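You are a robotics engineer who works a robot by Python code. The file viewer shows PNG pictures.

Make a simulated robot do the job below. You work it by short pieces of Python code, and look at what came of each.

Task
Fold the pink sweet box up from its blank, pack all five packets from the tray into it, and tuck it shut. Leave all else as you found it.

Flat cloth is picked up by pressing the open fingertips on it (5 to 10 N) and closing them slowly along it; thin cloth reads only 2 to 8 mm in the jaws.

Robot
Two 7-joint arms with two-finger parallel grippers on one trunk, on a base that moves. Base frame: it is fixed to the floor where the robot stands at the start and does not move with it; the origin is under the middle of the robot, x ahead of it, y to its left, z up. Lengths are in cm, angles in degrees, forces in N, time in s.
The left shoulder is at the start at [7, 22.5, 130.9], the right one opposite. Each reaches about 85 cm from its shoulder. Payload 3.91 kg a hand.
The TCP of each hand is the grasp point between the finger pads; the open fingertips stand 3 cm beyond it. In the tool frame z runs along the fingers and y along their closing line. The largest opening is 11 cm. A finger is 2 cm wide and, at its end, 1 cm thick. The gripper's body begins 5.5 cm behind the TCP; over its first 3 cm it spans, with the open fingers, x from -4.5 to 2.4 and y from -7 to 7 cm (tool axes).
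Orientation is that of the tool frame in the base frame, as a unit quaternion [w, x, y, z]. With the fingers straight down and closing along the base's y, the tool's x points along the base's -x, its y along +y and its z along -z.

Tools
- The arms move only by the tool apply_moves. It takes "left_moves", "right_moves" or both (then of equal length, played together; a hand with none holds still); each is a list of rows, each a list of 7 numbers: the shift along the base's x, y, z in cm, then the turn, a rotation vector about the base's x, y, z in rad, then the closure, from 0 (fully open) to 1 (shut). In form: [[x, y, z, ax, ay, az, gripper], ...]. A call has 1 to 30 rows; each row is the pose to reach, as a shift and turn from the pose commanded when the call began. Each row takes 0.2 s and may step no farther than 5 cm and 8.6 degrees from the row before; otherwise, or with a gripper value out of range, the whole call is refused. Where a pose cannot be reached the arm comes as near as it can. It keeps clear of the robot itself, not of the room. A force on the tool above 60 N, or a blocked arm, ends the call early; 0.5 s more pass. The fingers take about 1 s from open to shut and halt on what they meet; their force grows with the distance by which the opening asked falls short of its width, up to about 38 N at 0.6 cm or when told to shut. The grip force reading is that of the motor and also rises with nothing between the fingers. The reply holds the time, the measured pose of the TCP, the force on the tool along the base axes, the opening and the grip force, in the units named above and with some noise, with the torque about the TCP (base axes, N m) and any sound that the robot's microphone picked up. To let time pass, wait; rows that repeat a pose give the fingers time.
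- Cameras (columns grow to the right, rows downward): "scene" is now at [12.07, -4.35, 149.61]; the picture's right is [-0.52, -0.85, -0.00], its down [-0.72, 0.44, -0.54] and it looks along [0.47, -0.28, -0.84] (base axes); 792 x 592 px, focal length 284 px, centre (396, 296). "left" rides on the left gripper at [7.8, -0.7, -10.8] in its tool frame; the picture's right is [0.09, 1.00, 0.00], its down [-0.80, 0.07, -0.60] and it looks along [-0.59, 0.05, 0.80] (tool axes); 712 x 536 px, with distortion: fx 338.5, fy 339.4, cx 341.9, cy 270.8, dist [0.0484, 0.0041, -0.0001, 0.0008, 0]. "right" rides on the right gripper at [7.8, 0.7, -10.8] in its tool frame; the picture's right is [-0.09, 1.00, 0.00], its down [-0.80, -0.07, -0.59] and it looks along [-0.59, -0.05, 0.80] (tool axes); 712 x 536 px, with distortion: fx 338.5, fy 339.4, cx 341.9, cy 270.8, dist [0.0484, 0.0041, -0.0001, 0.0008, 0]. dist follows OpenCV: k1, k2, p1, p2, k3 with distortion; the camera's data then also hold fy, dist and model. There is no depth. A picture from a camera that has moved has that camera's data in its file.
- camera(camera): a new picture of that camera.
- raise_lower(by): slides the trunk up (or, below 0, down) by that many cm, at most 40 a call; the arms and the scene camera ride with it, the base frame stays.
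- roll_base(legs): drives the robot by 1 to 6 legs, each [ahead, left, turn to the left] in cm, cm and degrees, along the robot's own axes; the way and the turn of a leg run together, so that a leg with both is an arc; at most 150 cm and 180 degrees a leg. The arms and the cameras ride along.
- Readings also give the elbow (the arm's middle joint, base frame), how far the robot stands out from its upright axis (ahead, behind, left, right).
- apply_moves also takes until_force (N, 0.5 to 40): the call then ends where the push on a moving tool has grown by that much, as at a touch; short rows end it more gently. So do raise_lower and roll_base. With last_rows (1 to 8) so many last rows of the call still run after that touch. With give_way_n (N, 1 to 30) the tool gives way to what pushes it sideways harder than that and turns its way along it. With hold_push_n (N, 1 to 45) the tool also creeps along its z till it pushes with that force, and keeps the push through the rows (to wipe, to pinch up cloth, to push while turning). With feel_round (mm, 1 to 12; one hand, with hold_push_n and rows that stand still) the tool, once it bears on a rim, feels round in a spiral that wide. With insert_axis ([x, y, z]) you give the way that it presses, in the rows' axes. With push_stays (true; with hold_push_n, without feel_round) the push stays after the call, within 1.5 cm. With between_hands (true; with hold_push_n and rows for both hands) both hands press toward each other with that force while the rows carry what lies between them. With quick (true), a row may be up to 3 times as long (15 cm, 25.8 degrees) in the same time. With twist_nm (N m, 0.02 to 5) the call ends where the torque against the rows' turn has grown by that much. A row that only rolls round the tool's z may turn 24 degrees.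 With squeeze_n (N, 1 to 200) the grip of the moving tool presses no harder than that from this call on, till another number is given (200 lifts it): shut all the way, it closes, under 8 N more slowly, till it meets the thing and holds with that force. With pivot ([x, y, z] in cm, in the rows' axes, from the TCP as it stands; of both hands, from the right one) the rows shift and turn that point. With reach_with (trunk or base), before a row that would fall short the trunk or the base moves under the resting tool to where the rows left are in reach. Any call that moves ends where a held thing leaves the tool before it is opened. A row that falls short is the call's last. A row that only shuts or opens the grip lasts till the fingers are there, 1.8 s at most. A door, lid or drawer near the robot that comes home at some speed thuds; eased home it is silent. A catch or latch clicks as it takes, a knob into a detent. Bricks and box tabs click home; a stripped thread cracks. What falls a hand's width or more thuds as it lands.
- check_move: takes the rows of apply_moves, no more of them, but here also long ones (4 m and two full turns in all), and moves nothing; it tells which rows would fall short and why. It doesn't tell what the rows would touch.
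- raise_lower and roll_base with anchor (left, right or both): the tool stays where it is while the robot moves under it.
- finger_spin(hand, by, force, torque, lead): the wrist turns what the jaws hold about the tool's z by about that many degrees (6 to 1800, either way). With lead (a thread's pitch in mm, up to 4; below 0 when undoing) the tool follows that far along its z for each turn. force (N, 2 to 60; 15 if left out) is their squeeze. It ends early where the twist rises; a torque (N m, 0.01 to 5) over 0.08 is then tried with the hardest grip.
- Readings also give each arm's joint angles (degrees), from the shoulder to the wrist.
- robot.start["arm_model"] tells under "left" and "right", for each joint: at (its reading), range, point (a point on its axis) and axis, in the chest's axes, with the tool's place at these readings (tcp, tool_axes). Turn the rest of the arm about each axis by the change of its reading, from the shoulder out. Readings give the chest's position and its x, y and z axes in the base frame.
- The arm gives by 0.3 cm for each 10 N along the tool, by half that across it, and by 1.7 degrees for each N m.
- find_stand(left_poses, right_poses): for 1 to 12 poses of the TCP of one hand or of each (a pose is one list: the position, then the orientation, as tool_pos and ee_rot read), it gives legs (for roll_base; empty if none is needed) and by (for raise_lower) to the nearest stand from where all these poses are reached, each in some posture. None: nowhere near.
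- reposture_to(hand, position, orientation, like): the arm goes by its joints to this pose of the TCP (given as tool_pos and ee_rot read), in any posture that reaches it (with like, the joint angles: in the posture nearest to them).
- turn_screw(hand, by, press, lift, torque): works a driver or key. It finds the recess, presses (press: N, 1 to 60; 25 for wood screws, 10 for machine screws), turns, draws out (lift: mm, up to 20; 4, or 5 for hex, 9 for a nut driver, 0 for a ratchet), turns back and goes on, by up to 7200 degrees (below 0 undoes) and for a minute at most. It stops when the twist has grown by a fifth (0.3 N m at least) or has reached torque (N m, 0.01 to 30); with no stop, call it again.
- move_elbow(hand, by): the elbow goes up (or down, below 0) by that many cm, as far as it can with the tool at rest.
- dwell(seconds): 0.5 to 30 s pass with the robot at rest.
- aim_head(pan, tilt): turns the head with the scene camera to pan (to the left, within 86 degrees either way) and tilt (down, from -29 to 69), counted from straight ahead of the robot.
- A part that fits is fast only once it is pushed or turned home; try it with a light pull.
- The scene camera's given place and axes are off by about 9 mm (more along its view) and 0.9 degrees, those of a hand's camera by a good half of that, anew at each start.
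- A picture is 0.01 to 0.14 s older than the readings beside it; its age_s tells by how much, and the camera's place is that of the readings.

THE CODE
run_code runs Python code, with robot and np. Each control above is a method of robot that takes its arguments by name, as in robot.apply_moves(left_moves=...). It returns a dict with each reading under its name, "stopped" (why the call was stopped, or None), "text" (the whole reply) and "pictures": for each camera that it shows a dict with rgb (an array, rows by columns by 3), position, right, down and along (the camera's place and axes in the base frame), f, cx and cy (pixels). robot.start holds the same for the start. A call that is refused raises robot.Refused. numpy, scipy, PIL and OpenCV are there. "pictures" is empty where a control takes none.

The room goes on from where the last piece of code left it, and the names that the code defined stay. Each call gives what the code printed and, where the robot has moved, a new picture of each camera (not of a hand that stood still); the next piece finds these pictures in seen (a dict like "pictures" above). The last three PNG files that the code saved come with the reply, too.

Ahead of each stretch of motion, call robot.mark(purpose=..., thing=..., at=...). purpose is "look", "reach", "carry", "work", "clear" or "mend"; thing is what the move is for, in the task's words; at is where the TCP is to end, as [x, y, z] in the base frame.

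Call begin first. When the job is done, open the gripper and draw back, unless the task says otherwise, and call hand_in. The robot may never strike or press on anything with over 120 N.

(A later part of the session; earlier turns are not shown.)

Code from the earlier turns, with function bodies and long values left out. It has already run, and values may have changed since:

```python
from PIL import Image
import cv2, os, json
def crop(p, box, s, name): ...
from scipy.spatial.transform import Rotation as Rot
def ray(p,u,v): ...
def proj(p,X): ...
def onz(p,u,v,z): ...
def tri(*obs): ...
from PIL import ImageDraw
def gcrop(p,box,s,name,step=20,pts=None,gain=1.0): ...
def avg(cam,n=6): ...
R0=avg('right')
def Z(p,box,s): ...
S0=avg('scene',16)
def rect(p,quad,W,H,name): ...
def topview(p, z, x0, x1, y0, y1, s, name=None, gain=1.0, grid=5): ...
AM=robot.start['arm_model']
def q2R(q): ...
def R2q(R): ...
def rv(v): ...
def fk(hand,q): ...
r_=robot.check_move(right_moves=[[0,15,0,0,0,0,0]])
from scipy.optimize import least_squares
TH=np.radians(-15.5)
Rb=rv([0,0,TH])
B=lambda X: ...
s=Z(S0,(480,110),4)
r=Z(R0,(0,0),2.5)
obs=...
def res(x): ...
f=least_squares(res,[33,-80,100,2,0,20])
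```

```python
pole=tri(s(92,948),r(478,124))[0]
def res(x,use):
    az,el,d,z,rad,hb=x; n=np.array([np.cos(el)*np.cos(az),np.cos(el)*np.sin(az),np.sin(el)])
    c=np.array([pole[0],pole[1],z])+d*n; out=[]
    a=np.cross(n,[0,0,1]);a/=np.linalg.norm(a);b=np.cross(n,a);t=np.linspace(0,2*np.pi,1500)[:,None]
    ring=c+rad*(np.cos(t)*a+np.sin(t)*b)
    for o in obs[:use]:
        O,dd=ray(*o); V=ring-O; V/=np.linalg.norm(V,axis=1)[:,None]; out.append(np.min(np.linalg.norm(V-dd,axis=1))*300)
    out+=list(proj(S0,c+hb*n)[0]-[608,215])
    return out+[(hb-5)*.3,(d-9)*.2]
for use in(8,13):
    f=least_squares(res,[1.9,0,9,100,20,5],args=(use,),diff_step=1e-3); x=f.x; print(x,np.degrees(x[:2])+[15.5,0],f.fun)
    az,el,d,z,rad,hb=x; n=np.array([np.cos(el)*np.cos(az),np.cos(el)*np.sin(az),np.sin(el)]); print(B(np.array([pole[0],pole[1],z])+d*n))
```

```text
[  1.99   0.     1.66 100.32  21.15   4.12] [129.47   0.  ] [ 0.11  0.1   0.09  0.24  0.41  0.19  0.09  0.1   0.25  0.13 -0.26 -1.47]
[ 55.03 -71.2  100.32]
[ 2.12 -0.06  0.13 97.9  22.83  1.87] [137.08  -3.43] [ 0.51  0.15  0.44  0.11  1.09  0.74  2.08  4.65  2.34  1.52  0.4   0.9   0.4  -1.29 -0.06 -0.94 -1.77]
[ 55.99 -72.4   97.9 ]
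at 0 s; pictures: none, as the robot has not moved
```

```python
RD=np.array([[-1,0,0],[0,1,0],[0,0,-1.]])
def ori(yaw=0,tu=0,tw=0):
    # bench frame; fingers point down, leaning so that the tips point tu deg ahead and tw deg to the left
    d=np.array([np.tan(np.radians(tu)),np.tan(np.radians(tw)),-1]); d/=np.linalg.norm(d)
    ax=np.cross([0,0,-1],d); n=np.linalg.norm(ax)
    T=rv(ax/n*np.arcsin(n)) if n>1e-9 else np.eye(3)
    return T@rv([0,0,np.radians(yaw)])@RD
def ik(hand,p,R,q0,it=80):
    lim=np.array(AM[hand]['range']); q=np.array(q0,float)
    for _ in range(it):
        pp,RR,pts,ax=fk(hand,q)
        e=np.r_[(p-pp),Rot.from_matrix(R@RR.T).as_rotvec()*20]
        if np.linalg.norm(e)<.02: break
        J=np.vstack([np.cross(ax,pp-pts).T,ax.T*20])
        for k in range(3):
            dq=J.T@np.linalg.solve(J@J.T+np.eye(6)*2,e)
            bad=((q<=lim[:,0]+1e-6)&(dq<0))|((q>=lim[:,1]-1e-6)&(dq>0))
            if not bad.any():break
            J[:,bad]=0
        dq=np.degrees(dq); m=np.abs(dq).max()
        if m>20:dq*=20/m
        q=np.clip(q+dq,lim[:,0],lim[:,1])
    return q,np.linalg.norm(e)
def sols(hand,p,R,chest,n=25,seed=0):
    rs=np.random.RandomState(seed); lim=np.array(AM[hand]['range']); out=[]
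    for i in range(n):
        q0=np.array([rs.uniform(-40,60),rs.uniform(-10,110),rs.uniform(-80,60),80,0,rs.uniform(-90,0),rs.uniform(-90,90)])
        q,e=ik(hand,np.array(p)-chest,R,q0)
        if e<.05: out.append((np.min(np.minimum(q-lim[:,0],lim[:,1]-q)),q,fk(hand,q)[2][3]+chest))
    out.sort(key=lambda a:-a[0]); return out
tests=[('right',(46,-24,77),ori(0,20,0)),('right',(46,-24,77),ori(90,10,20)),('right',(58,-24,82),ori(0,40,0)),('left',(63,-18,77),ori(0,0,0)),('left',(63,-18,77),ori(-90,0,-25)),('left',(63,-18,77),ori(90,0,-25)),
('right',(75,-39,77),ori(0,0,0)),('right',(61,-45,77),ori(90,0,20)),('right',(61,-45,77),ori(-90,0,20)),('right',(75,-26,82),ori(0,-20,20))]
for cz in(131,122,115):
    ch=np.array([14,-20,cz]); print(cz)
    for h,p,R in tests:
        so=sols(h,p,R,ch,10); print('  ',h,p,len(so),*( (round(so[0][0]),so[0][1].round(),so[0][2].round()) if so else ()))
```

```text
131
   right (46, -24, 77) 10 43 [ -4.  22. -60. 101.  28. -68.  36.] [ 20. -52. 103.]
   right (46, -24, 77) 9 43 [ -3.  28. -40. 101. -40. -49.  -4.] [ 21. -55. 104.]
   right (58, -24, 82) 10 47 [ 22.  28. -79.  97.  29. -63.  54.] [ 31. -55. 106.]
   left (63, -18, 77) 10 17 [ 20.  -6. -25.  60. -21. -80.  46.] [ 33.  -1. 104.]
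   left (63, -18, 77) 9 29 [ 46.  17. -72.  56. -55. -12.  20.] [ 42.  10. 111.]
   left (63, -18, 77) 10 31 [  67.   16. -116.   63.  -33.   10. -129.] [ 47.   9. 119.]
   right (75, -39, 77) 10 23 [ 41.  -0.  -6.  29. -11. -70.  15.] [ 42. -42. 110.]
   right (61, -45, 77) 9 25 [ 43.  44. -69.  65. -59.  -3.   9.] [ 37. -62. 115.]
   right (61, -45, 77) 10 17 [  62.   45. -104.   70.  -43.   11. -155.] [ 40. -62. 120.]
   right (75, -26, 82) 0
122
   right (46, -24, 77) 10 28 [  5.  27. -70. 116.  47. -83.  26.] [ 24. -54.  95.]
   right (46, -24, 77) 9 27 [ 21.  41. -60. 116. -57. -45.  36.] [ 30. -61. 100.]
   right (58, -24, 82) 10 34 [ 20.  28. -74. 110.  44. -74.  33.] [ 31. -55.  97.]
   left (63, -18, 77) 10 16 [ 17.  -7. -29.  77.  17. -96.  13.] [31. -2. 94.]
   left (63, -18, 77) 7 10 [ 40.  18. -49.  71. -74. -28.  24.] [ 40.  11. 101.]
   left (63, -18, 77) 9 38 [  72.   25. -103.   78.  -46.    4. -129.] [ 47.  14. 113.]
   right (75, -39, 77) 10 23 [ 46.   7. -10.  38. -61. -76.  63.] [ 44. -45. 103.]
   right (61, -45, 77) 9 10 [ 38.  49. -50.  79. -74. -10.  14.] [ 35. -64. 107.]
   right (61, -45, 77) 7 18 [  63.   55.  -90.   84.  -58.    5. -154.] [ 38. -66. 114.]
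   right (75, -26, 82) 9 13 [ 59. -10.  19.  17. -17. -94.  19.] [ 47. -38. 109.]
115
   right (46, -24, 77) 9 18 [ 18.  32. -78. 126.  45. -96.  34.] [ 29. -56.  90.]
   right (46, -24, 77) 7 17 [ 46.  44. -75. 125. -67. -37.  62.] [ 37. -62. 100.]
   right (58, -24, 82) 10 26 [ 31.  30. -79. 118.  55. -86.  26.] [ 35. -55.  92.]
   left (63, -18, 77) 10 8 [  18.   -9.  -23.   87.   -4. -107.   29.] [31. -3. 88.]
   left (63, -18, 77) 6 10 [ 55.  26. -64.  82. -74. -15.  42.] [ 44.  14. 100.]
   left (63, -18, 77) 9 27 [  74.   29.  -93.   86.  -57.    2. -126.] [ 47.  16. 107.]
   right (75, -39, 77) 10 15 [  34.   -2.   -3.   66.   -0. -100.    3.] [ 39. -41.  92.]
   right (61, -45, 77) 10 2 [ 44.  53. -49.  88. -82.  -7.  23.] [ 35. -65. 102.]
   right (61, -45, 77) 10 15 [  64.   59.  -79.   91.  -69.    4. -151.] [ 36. -67. 108.]
   right (75, -26, 82) 9 6 [  56.  -15.    7.   35.   27. -109.  -16.] [ 46. -35. 101.]
at 0 s; pictures: none, as the robot has not moved
```

```python
from scipy.spatial.transform import Slerp
from scipy.interpolate import PchipInterpolator
Wd=lambda X:np.array(X,float)@Rb.T
last=robot.start
cmd={}
def meas(h,r=None):
    r=r or last; return B(r[h+'_tool_pos']), Rb.T@q2R(r[h+'_ee_rot'])
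def sync(h,g=None):
    p,R=meas(h); cmd[h]=[p,R,cmd[h][2] if g is None else g]
for h in('left','right'): sync(h,0.)
def tip(h):
    p,R=meas(h); return p+3*R[:,2]
def T(pt,R,g=None,off=(0,0,3)):
    # key pose from the place of a tool point (default: middle of the fingertips)
    return (np.array(pt,float)-R@np.array(off,float),R,g)
G=lambda gap:float(np.clip(1-gap/11,0,1))
def show(r=None):
    r=r or last
    print('t',r.get('clock'),'stopped:',r['stopped'])
    for h in('left','right'):
        p,R=meas(h,r); print(' ',h,'tip',p+3*R[:,2],'z',R[:,2],'F',B(r[h+'_contact_force']),'M',B(r[h+'_wrist_torque']),'gap',r[h+'_finger_gap'],r[h+'_grasp_force'],'q',np.round(r[h+'_joint angles']).astype(int),'elb',B(r[h+'_elbow']).round())
    known=('clock','left_','right_','trunk travel','robot x','stands out','chest ','head pan')
    for ln in r['text'].split('\n'):
        if not ln.startswith(known): print('  >',ln)
def curve(h,keys,vp,vr,start=None):
    st=start or cmd[h]
    P=[st[0]];Rs=[st[1]];g=[st[2]]
    for k in keys:
        P.append(np.array(k[0],float) if k[0] is not None else P[-1]); Rs.append(k[1] if k[1] is not None else Rs[-1]); g.append(k[2] if len(k)>2 and k[2] is not None else g[-1])
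    d=[max(np.linalg.norm(P[i+1]-P[i])/vp,np.degrees(Rot.from_matrix(Rs[i+1]@Rs[i].T).magnitude())/vr,abs(g[i+1]-g[i])*3,1e-3) for i in range(len(P)-1)]
    t=np.r_[0,np.cumsum(d)]
    fp=PchipInterpolator(t,np.array(P)) if len(P)>2 else (lambda x:P[0]+(P[1]-P[0])*x/t[1])
    sl=Slerp(t,Rot.from_matrix(np.array(Rs)))
    return t[-1],lambda a:(np.array(fp(a*t[-1])),sl(min(a*t[-1],t[-1])).as_matrix(),float(np.interp(a*t[-1],t,g)))
def torow(h,ps):
    p,R,g=ps; return [float(v) for v in Wd(p-cmd[h][0])]+[float(v) for v in Wd(Rot.from_matrix(R@cmd[h][1].T).as_rotvec())]+[float(np.clip(g,0,1))]
def plan(left=None,right=None,vp=3.2,vr=6.,ease=True,tail=0,n=None):
    C={h:curve(h,k,vp,vr) for h,k in(('left',left),('right',right)) if k}
    N=n or max(1,int(np.ceil(max(c[0] for c in C.values())*(1.15 if ease else 1))))
    while True:
        a=np.arange(1,N+1)/N
        if ease: a=a-.28*np.sin(2*np.pi*a)/(2*np.pi)
        S={h:[c[1](min(x,1)) for x in a] for h,c in C.items()}
        ok=True
        for h,sq in S.items():
            pr=cmd[h]
            for x in sq:
                if np.linalg.norm(x[0]-pr[0])>4.9 or np.degrees(Rot.from_matrix(x[1]@pr[1].T).magnitude())>8.4: ok=False
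                pr=x
        if ok: break
        N+=1
    return {h:sq+[sq[-1]]*tail for h,sq in S.items()}
LOG=[]
def run(S,quiet=False,**kw):
    global last
    N=len(next(iter(S.values()))); nch=int(np.ceil(N/30)); cuts=np.linspace(0,N,nch+1).round().astype(int)
    for i,j in zip(cuts[:-1],cuts[1:]):
        last=robot.apply_moves(**{h+'_moves':[torow(h,x) for x in sq[i:j]] for h,sq in S.items()},**kw)
        LOG.append({k:v for k,v in last.items() if k!='pictures'})
        for h,sq in S.items():
            cmd[h]=list(sq[j-1])
            if last['stopped'] or kw.get('hold_push_n') or kw.get('give_way_n'): sync(h)
        if last['stopped']: break
    if not quiet: show()
    return last
def go(left=None,right=None,vp=3.2,vr=6.,ease=True,tail=0,n=None,**kw):
    return run(plan(left,right,vp,vr,ease,tail,n),**kw)
def chk(left=None,right=None,vp=3.2,vr=6.,S=None):
    S=S or plan(left,right,vp,vr); N=len(next(iter(S.values()))); idx=np.unique(np.linspace(0,N-1,min(N,30)).round().astype(int))
    print(N,'rows:',robot.check_move(**{h+'_moves':[torow(h,sq[i]) for i in idx] for h,sq in S.items()})['text'])
def mark(purpose,thing,at): robot.mark(purpose=purpose,thing=thing,at=[round(float(v),1) for v in Wd(at)])
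k=[(B([31,-16,94]),None,G(0))]
chk(right=k)
mark('reach','pink sweet box blank',B([31,-16,94]))
go(right=k)
```

```text
12 rows: right hand would fall short: row 12 (row 12: joint 1, 7 at its end (1 is at the shoulder); short by 1.9 cm and 0.0 degrees; another posture of the arm reaches the last pose; with reach_with the robot looks for a place from which the rows are in reach)
t 3.5 stopped: None
  left tip [42.95 11.37 93.32] z [-0.  0. -1.] F [0.06 0.54 0.  ] M [ 0.05  0.01 -0.01] gap 10.98 0.0 q [  14   -7  -32   99    2 -114   30] elb [ 10.  21. 102.]
  right tip [34.97 -8.9  91.19] z [-0.01  0.   -1.  ] F [-0.23 -0.69  0.4 ] M [-0.01  0.01  0.02] gap 0.01 29.7 q [-67 142  38 132 -50  -9 172] elb [ 40. -30. 139.]
  > right hand out of reach, approached as far as the arm can: row 12 (row 12: joint 1, 7 at its end (1 is at the shoulder); short by 1.8 cm and 0.0 degrees)
  > right joints allow a turn about the tool's z of: [0.0, -340.0]
at 4 s; pictures: scene, right
```

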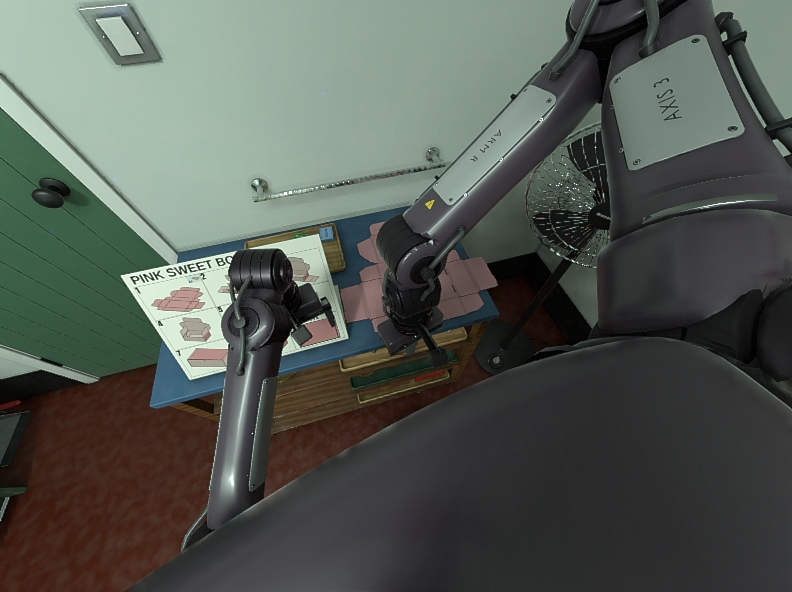

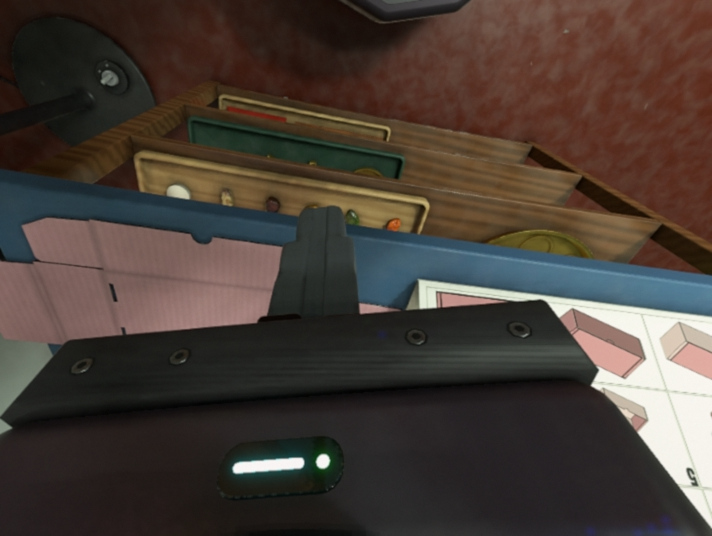

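```python
R1=avg('right'); S1=avg('scene'); st1=last
sync('right')
ch=np.array(last['chest position']); pt=np.array([35,-17,92.]); R=ori(0,10,0)
so=sols('right',pt,R,ch,20)
for a in so[:6]: print(round(a[0]),a[1].round(),a[2].round())
print(ch)
```

```text
15 [-18.  16. -22. 129.  26. -97.   1.] [ -0. -30. 103.]
15 [-20.  14. -20. 129.  20. -97.   4.] [ -1. -29. 103.]
15 [-23.   1.  -6. 129. -19. -97.  24.] [ -3. -23. 103.]
15 [-23.   2.  -7. 129. -17. -97.  23.] [ -3. -23. 103.]
15 [-23.   3.  -7. 129. -15. -97.  22.] [ -3. -23. 103.]
15 [-21.  12. -16. 129.  12. -97.   8.] [ -2. -28. 103.]
[  0.49  -0.13 130.9 ]
at 4 s; pictures: none, as the robot has not moved
```

```python
pt=np.array([38,-21,92.]); R=ori(0,5,0)
q,e=ik('right',pt-ch,R,[-10,32,-42,115,30,-75,5]); print(q,e)
mark('mend','right arm posture, to reach the blank',B(pt))
last=robot.reposture_to(hand='right',position=list(map(float,pt)),orientation=list(map(float,R2q(R))),like=list(map(float,q)))
sync('right'); show(); print(last['stands out'])
```

```text
[ -13.57    6.9    -8.65  122.56   16.38 -103.81   -5.51] 0.0017483813173543267
Traceback (most recent call last):
  File "code11", line 5, in <module>
    last=robot.reposture_to(hand='right',position=list(map(float,pt)),orientation=list(map(float,R2q(R))),like=list(map(float,q)))
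Refused: it found no way there; nothing moved
at 4 s; pictures: scene
```

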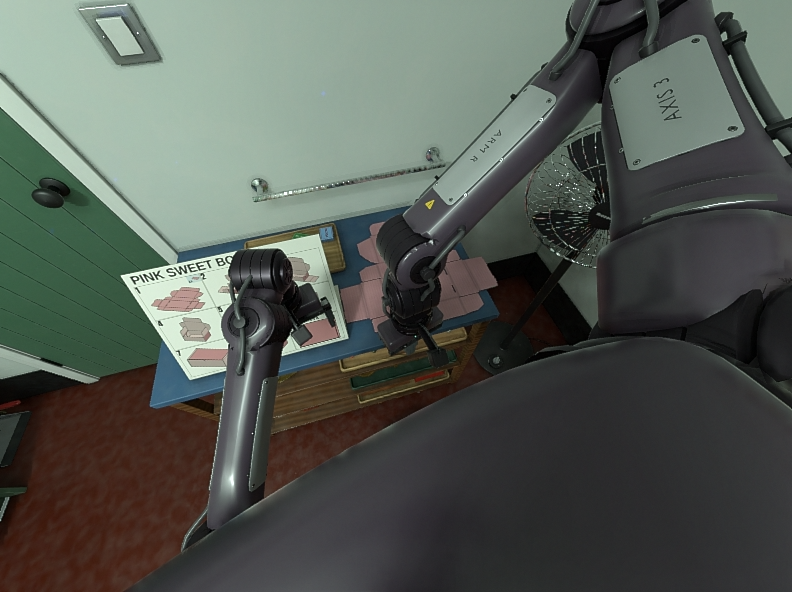

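```python
qn=np.array(last['right_joint angles']); p0=fk('right',qn)[0]+ch; print(qn,p0,last['right_tool_pos'])
def jpath(h,qa,qb,chest):
    P=np.array([fk(h,qa+(qb-qa)*a)[0]+chest for a in np.linspace(0,1,21)])
    d=P[-1]-P[0]; tt=np.clip((P-P[0])@d/(d@d),0,1); dev=np.linalg.norm(P-P[0]-tt[:,None]*d,axis=1)
    return dev.max(), min(P[0,2],P[-1,2])-P[:,2].min(), P
out=[]
for pt in([38,-21,92],[36,-30,92],[38,-30,86],[34,-25,85]):
  for o in((0,5,0),(0,20,0),(0,10,20),(45,10,20),(90,10,20),(-45,10,20),(-90,10,20)):
    for m,q,el in sols('right',pt,ori(*o),ch,8):
        if q[1]<70:
            dv,sk,P=jpath('right',qn,q,ch); out.append((dv+2*max(sk-3,0),dv,sk,pt,o,round(m),q.round()))
out.sort(key=lambda a:a[0])
for a in out[:25]: print(np.round(a[1:3],1),*a[3:])
```

```text
[-66.8 142.3  38.3 132.  -49.8  -8.7 172.4] [ 31.24 -17.69  94.49] [31.33, -17.94, 94.19]
[8.3 0. ] [36, -30, 92] (-45, 10, 20) 12 [-17.  63.   4. 116. -72. -13. 149.]
[8.4 0. ] [36, -30, 92] (90, 10, 20) 11 [-17.  62.   4. 116. -73. -14.  14.]
[8.5 0. ] [36, -30, 92] (0, 10, 20) 11 [-17.  62.   4. 116. -73. -14. 104.]
[8.5 0. ] [36, -30, 92] (90, 10, 20) 11 [-17.  62.   5. 116. -73. -14.  14.]
[8.7 0. ] [36, -30, 92] (0, 20, 0) 10 [-21.  50.   6. 126. -74. -48. 102.]
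[9. 0.] [36, -30, 92] (45, 10, 20) 8 [-17.  59.   6. 115. -76. -15.  58.]
[9.1 0. ] [36, -30, 92] (90, 10, 20) 7 [-16.  58.   6. 115. -77. -16.  13.]
[9.3 0. ] [36, -30, 92] (90, 10, 20) 6 [-16.  57.   7. 115. -78. -16.  13.]
[10.2  0. ] [36, -30, 92] (-45, 10, 20) 2 [-15.  53.   9. 114. -82. -19. 146.]
[10.2  0. ] [36, -30, 92] (45, 10, 20) 2 [-15.  52.   9. 114. -82. -19.  56.]
[10.4  0. ] [36, -30, 92] (0, 10, 20) 1 [-15.  52.  10. 114. -83. -20. 101.]
[10.6  0. ] [36, -30, 92] (90, 10, 20) 0 [-15.  51.  10. 114. -84. -20.  11.]
[13.7  0. ] [38, -30, 86] (0, 20, 0) 25 [-21.  39.   3. 115. -59. -53.  78.]
[13.7  0. ] [38, -30, 86] (45, 10, 20) 24 [ -5.  65. -19. 105. -60. -13.  54.]
[14.5  0. ] [34, -25, 85] (0, 20, 0) 22 [-30.  30.   1. 122. -44. -61.  63.]
[14.9  0. ] [38, -30, 86] (0, 10, 20) 14 [-10.  54.  -5. 104. -70. -19.  93.]
[15.  0.] [34, -25, 85] (-90, 10, 20) 5 [ -10.   65.  -22.  114.  -54.  -19. -167.]
[15.  0.] [34, -25, 85] (90, 10, 20) 30 [-11.  64. -20. 114. -54. -20.  12.]
[15.1  0. ] [34, -25, 85] (45, 10, 20) 26 [-14.  59. -14. 114. -58. -22.  55.]
[16.1  0. ] [38, -30, 86] (90, 10, 20) 8 [-10.  47.   1. 103. -76. -24.   0.]
[16.3  0. ] [34, -25, 85] (0, 10, 20) 16 [-18.  48.  -3. 112. -68. -28.  94.]
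[16.4  0.5] [38, -21, 92] (0, 20, 0) 15 [-25.   2.  -1. 129. -10. -84.  12.]
[16.5  0.6] [38, -21, 92] (0, 20, 0) 15 [-25.   1.   1. 129. -17. -84.  17.]
[16.5  0.4] [38, -21, 92] (0, 20, 0) 15 [-25.   3.  -4. 129.   1. -84.   4.]
[16.6  0. ] [34, -25, 85] (90, 10, 20) 14 [-18.  46.  -1. 112. -70. -29.   3.]
at 4 s; pictures: none, as the robot has not moved
```

```python
pt=np.array([37,-24,88.]); R=ori(0,22,0)
q,e=ik('right',pt-ch,R,[-21,42,0,118,-55,-53,78]); dv,sk,P=jpath('right',qn,q,ch); print(q,e,dv,sk); print(B(P[::3]))
mark('mend','right arm posture, to reach the blank',B(pt))
last=robot.reposture_to(hand='right',position=list(map(float,pt)),orientation=list(map(float,R2q(R))),like=list(map(float,q)))
sync('right'); show(); print(last['stands out'])
```

```text
[-19.35  37.43  -4.63 122.74 -57.17 -61.23  83.87] 0.01085852658866534 15.006754192989055 0.0
[[ 34.83  -8.7   94.49]
 [ 41.85 -14.27  95.92]
 [ 45.6  -20.12  96.64]
 [ 46.54 -24.61  95.88]
 [ 45.67 -26.33  93.67]
 [ 44.11 -24.42  90.77]
 [ 42.71 -18.78  88.48]]
t 7.7 stopped: None
  left tip [42.97 11.39 93.33] z [-0.  0. -1.] F [-0.46 -0.96  0.9 ] M [0.01 0.02 0.  ] gap 10.98 0.1 q [  14   -7  -32   99    2 -114   30] elb [ 11.  21. 103.]
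  right tip [ 43.26 -12.98  85.31] z [ 0.36  0.1  -0.93] F [-0.4   0.31  0.6 ] M [-0.01  0.01  0.01] gap 0.01 29.8 q [-20  36  -4 124 -58 -62  84] elb [ 12. -39. 107.]
[49.5, 26.5, 28.5, 47.9]
at 8 s; pictures: scene, right
```

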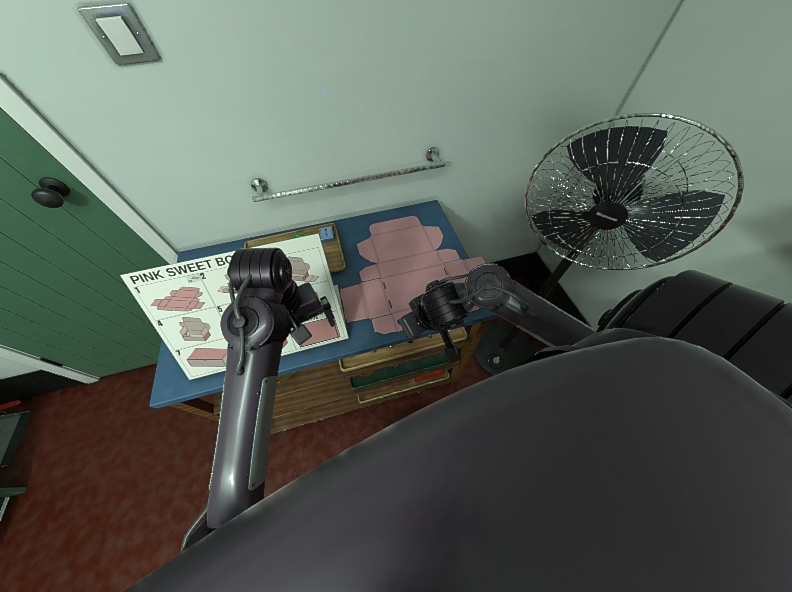

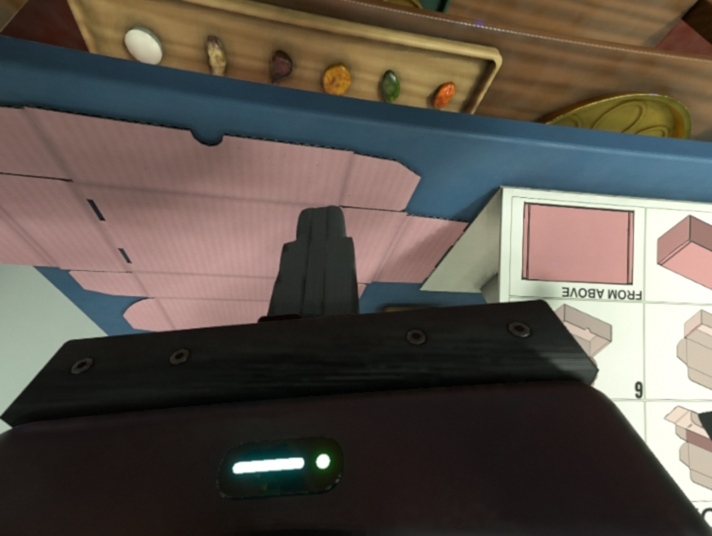

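```python
R2=avg('right'); S2=avg('scene'); st2=last
gcrop(S2,(490,90,792,400),4,'a.png',20)
gcrop(R2,(0,80,712,340),2,'b.png',20,gain=1.3)
gcrop(R1,(0,170,480,380),3,'c.png',20,gain=1.3)
```

```text
at 8 s; pictures: a.png, b.png, c.png
```

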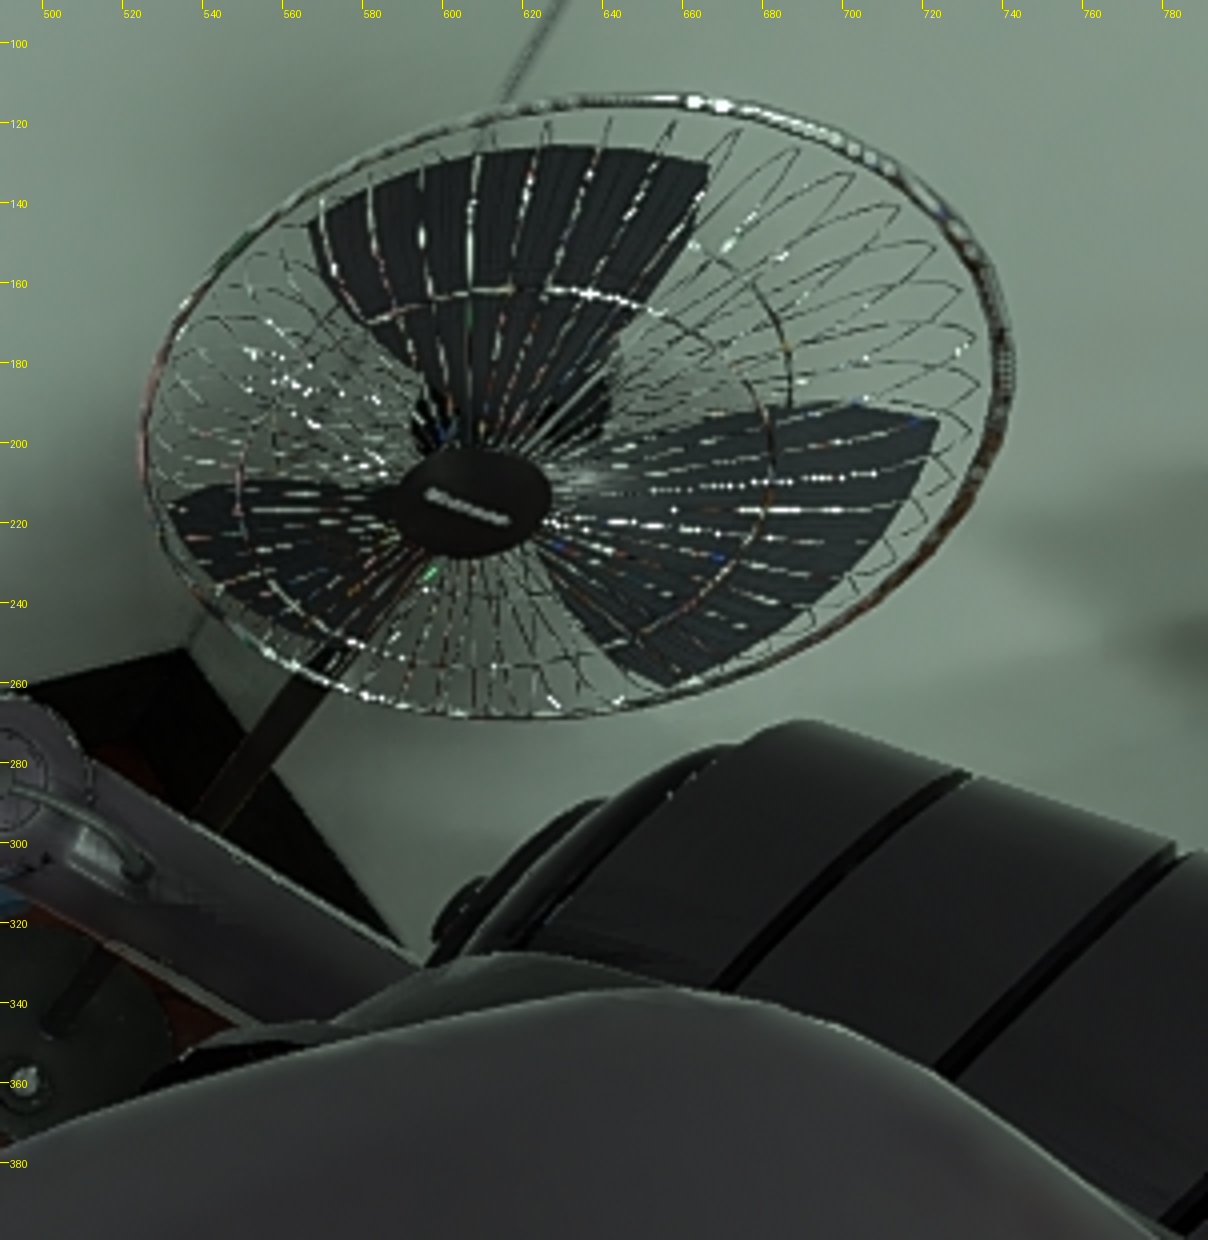

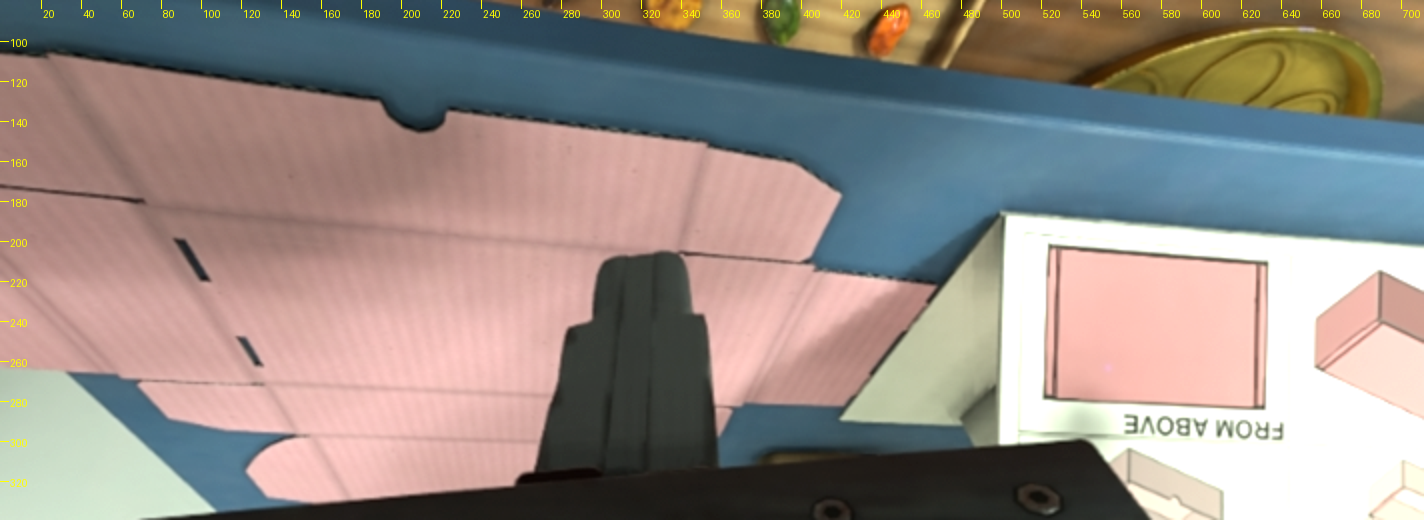

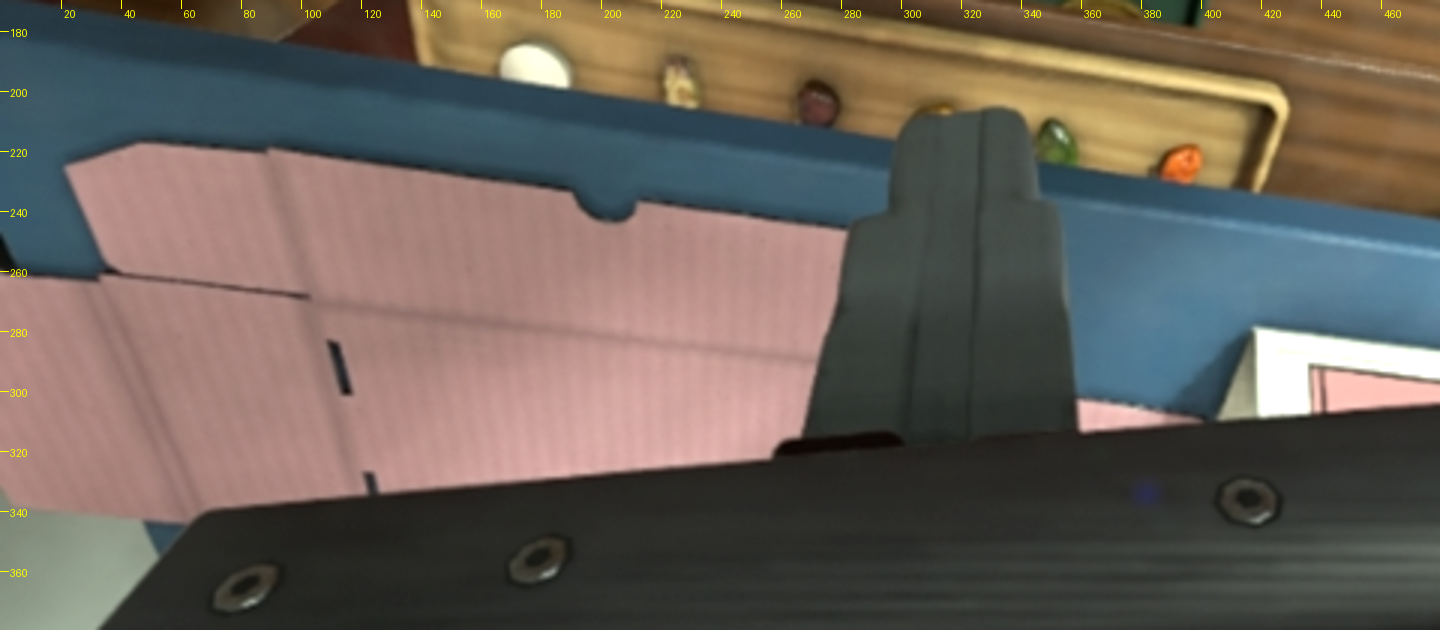

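```python
s=Z(S2,(490,90),4); r=Z(R0,(0,0),2.5)
obs=[s(*a) for a in[(1003,360),(960,238),(860,152),(700,102),(540,107),(370,157),(235,252),(155,370),(146,480),(190,585),(300,672),(450,714),(640,705),(820,632),(935,540)]]+[r(*a) for a in[(10,560),(45,625),(75,740),(78,830),(62,935)]]
def res(x,use):
    az,el,d,z,rad,hb=x; n=np.array([np.cos(el)*np.cos(az),np.cos(el)*np.sin(az),np.sin(el)])
    c=np.array([pole[0],pole[1],z])+d*n; out=[]
    for o in obs[:use]:
        O,dd=ray(*o); X=O+dd*((c-O)@n)/(dd@n); out.append(np.linalg.norm(X-c)-rad)
    out+=list((proj(S2,c+hb*n)[0]-[608,215])*.2)
    return out+[(d-9)*.02]
for use in(15,20):
    f=least_squares(res,[1.9,0,9,100,20,5],args=(use,)); x=f.x; print(x,np.degrees(x[:2])+[15.5,0],f.fun)
    az,el,d,z,rad,hb=x; n=np.array([np.cos(el)*np.cos(az),np.cos(el)*np.sin(az),np.sin(el)]); print(B(np.array([pole[0],pole[1],z])+d*n))
```

```text
[ 2.   -0.01  0.02 99.18 21.93  4.07] [130.01  -0.39] [-0.02 -0.05 -0.03  0.03 -0.06  0.06  0.    0.17 -0.09 -0.03  0.01  0.01  0.07 -0.15  0.06 -0.14 -0.06 -0.18]
[ 56.08 -72.47  99.18]
[ 2.08 -0.01  0.15 98.71 22.47  3.22] [134.9   -0.59] [-0.24 -0.32 -0.17  0.12  0.21  0.34 -0.04 -0.56 -1.46 -1.69 -1.16 -0.28  0.44  0.22  0.19  1.11  1.03  0.79  0.71  0.75 -0.01 -0.   -0.18]
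[ 55.98 -72.38  98.71]
at 8 s; pictures: none, as the robot has not moved
```

```python
for z in(10,20,30,40): print(z,onz(R1,410,22,z))
tgt=Wd([13.5,-21,0])[:2]-np.array(last['robot x, y, heading'][:2]); leg=rv([0,0,np.radians(7.75)])[:2,:2]@tgt/0.997; print(leg)
if onz(R1,410,22,20)[0]<29:
    mark('reach','pink sweet box blank',[58,-21,96])
    last=robot.roll_base(legs=[[float(leg[0]),float(leg[1]),-15.6]])
    for h in cmd: sync(h)
    show(); print(last['robot x, y, heading'],B(last['chest position']))
    if not last['stopped']:
        last=robot.aim_head(pan=0,tilt=57)
```

```text
10 [26.15 -1.53 10.  ]
20 [25.87 -3.18 20.  ]
30 [25.6  -4.83 30.  ]
40 [25.33 -6.48 40.  ]
[ 10.45 -22.6 ]
t 10.1 stopped: None
  left tip [ 57.39 -21.29  93.26] z [-0.  0. -1.] F [0.68 0.92 1.  ] M [ 0.   -0.01  0.01] gap 10.98 0.2 q [  14   -7  -32   99    2 -114   30] elb [ 29.  -3. 102.]
  right tip [ 51.28 -44.65  85.16] z [ 0.38  0.   -0.93] F [0.19 0.05 0.  ] M [0.01 0.01 0.  ] gap 0.01 29.0 q [-20  36  -4 124 -58 -62  84] elb [ 14. -61. 107.]
[7.36, -23.33, -15.4] [ 13.42 -21.01 130.8 ]
at 11 s; pictures: scene, right, left
```

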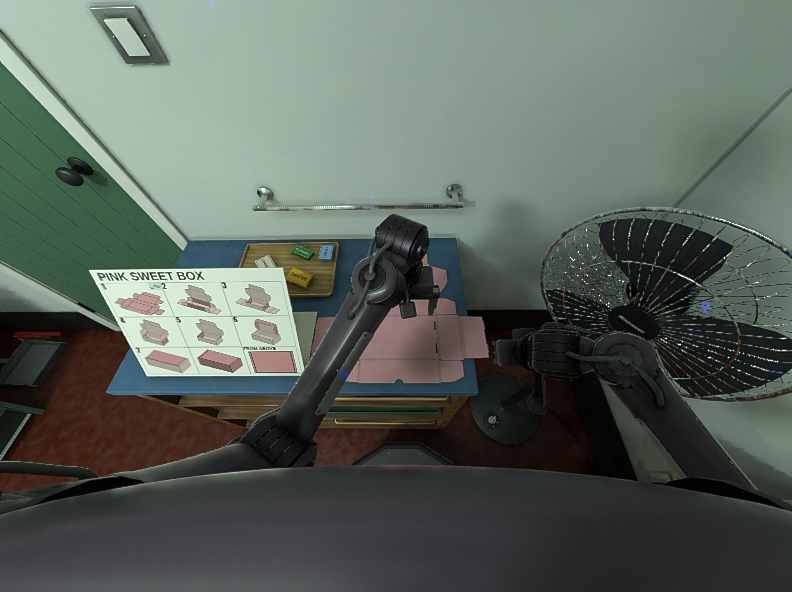

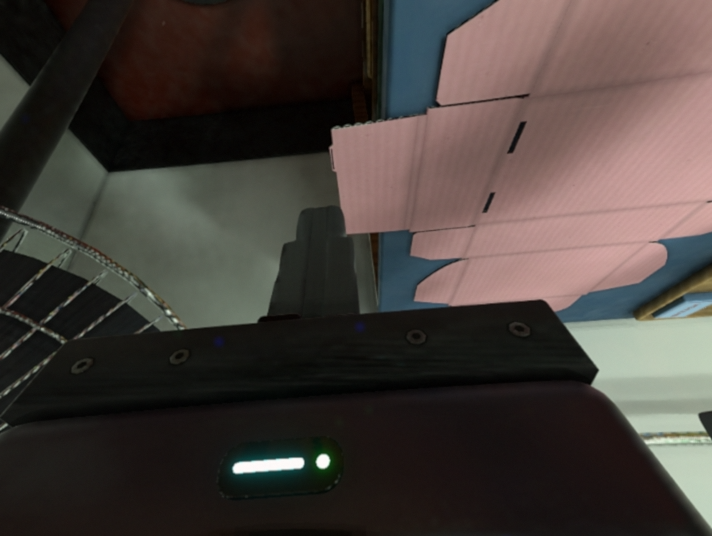

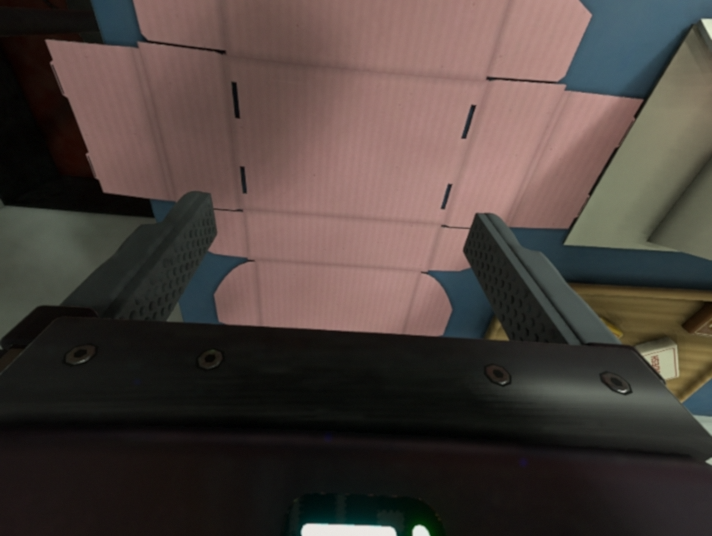

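```python
S3=avg('scene',16);R3=avg('right');L3=avg('left'); st3=last
rect(S3,[(89.5,270),(284.5,267),(301.5,375.5),(147.5,376)],1400,1000,'a.png')
gcrop(L3,(30,0,670,350),2.4,'b.png',20,gain=1.3)
gcrop(R3,(310,0,712,330),3.4,'c.png',20,gain=1.3)
```

```text
at 11 s; pictures: a.png, b.png, c.png
```

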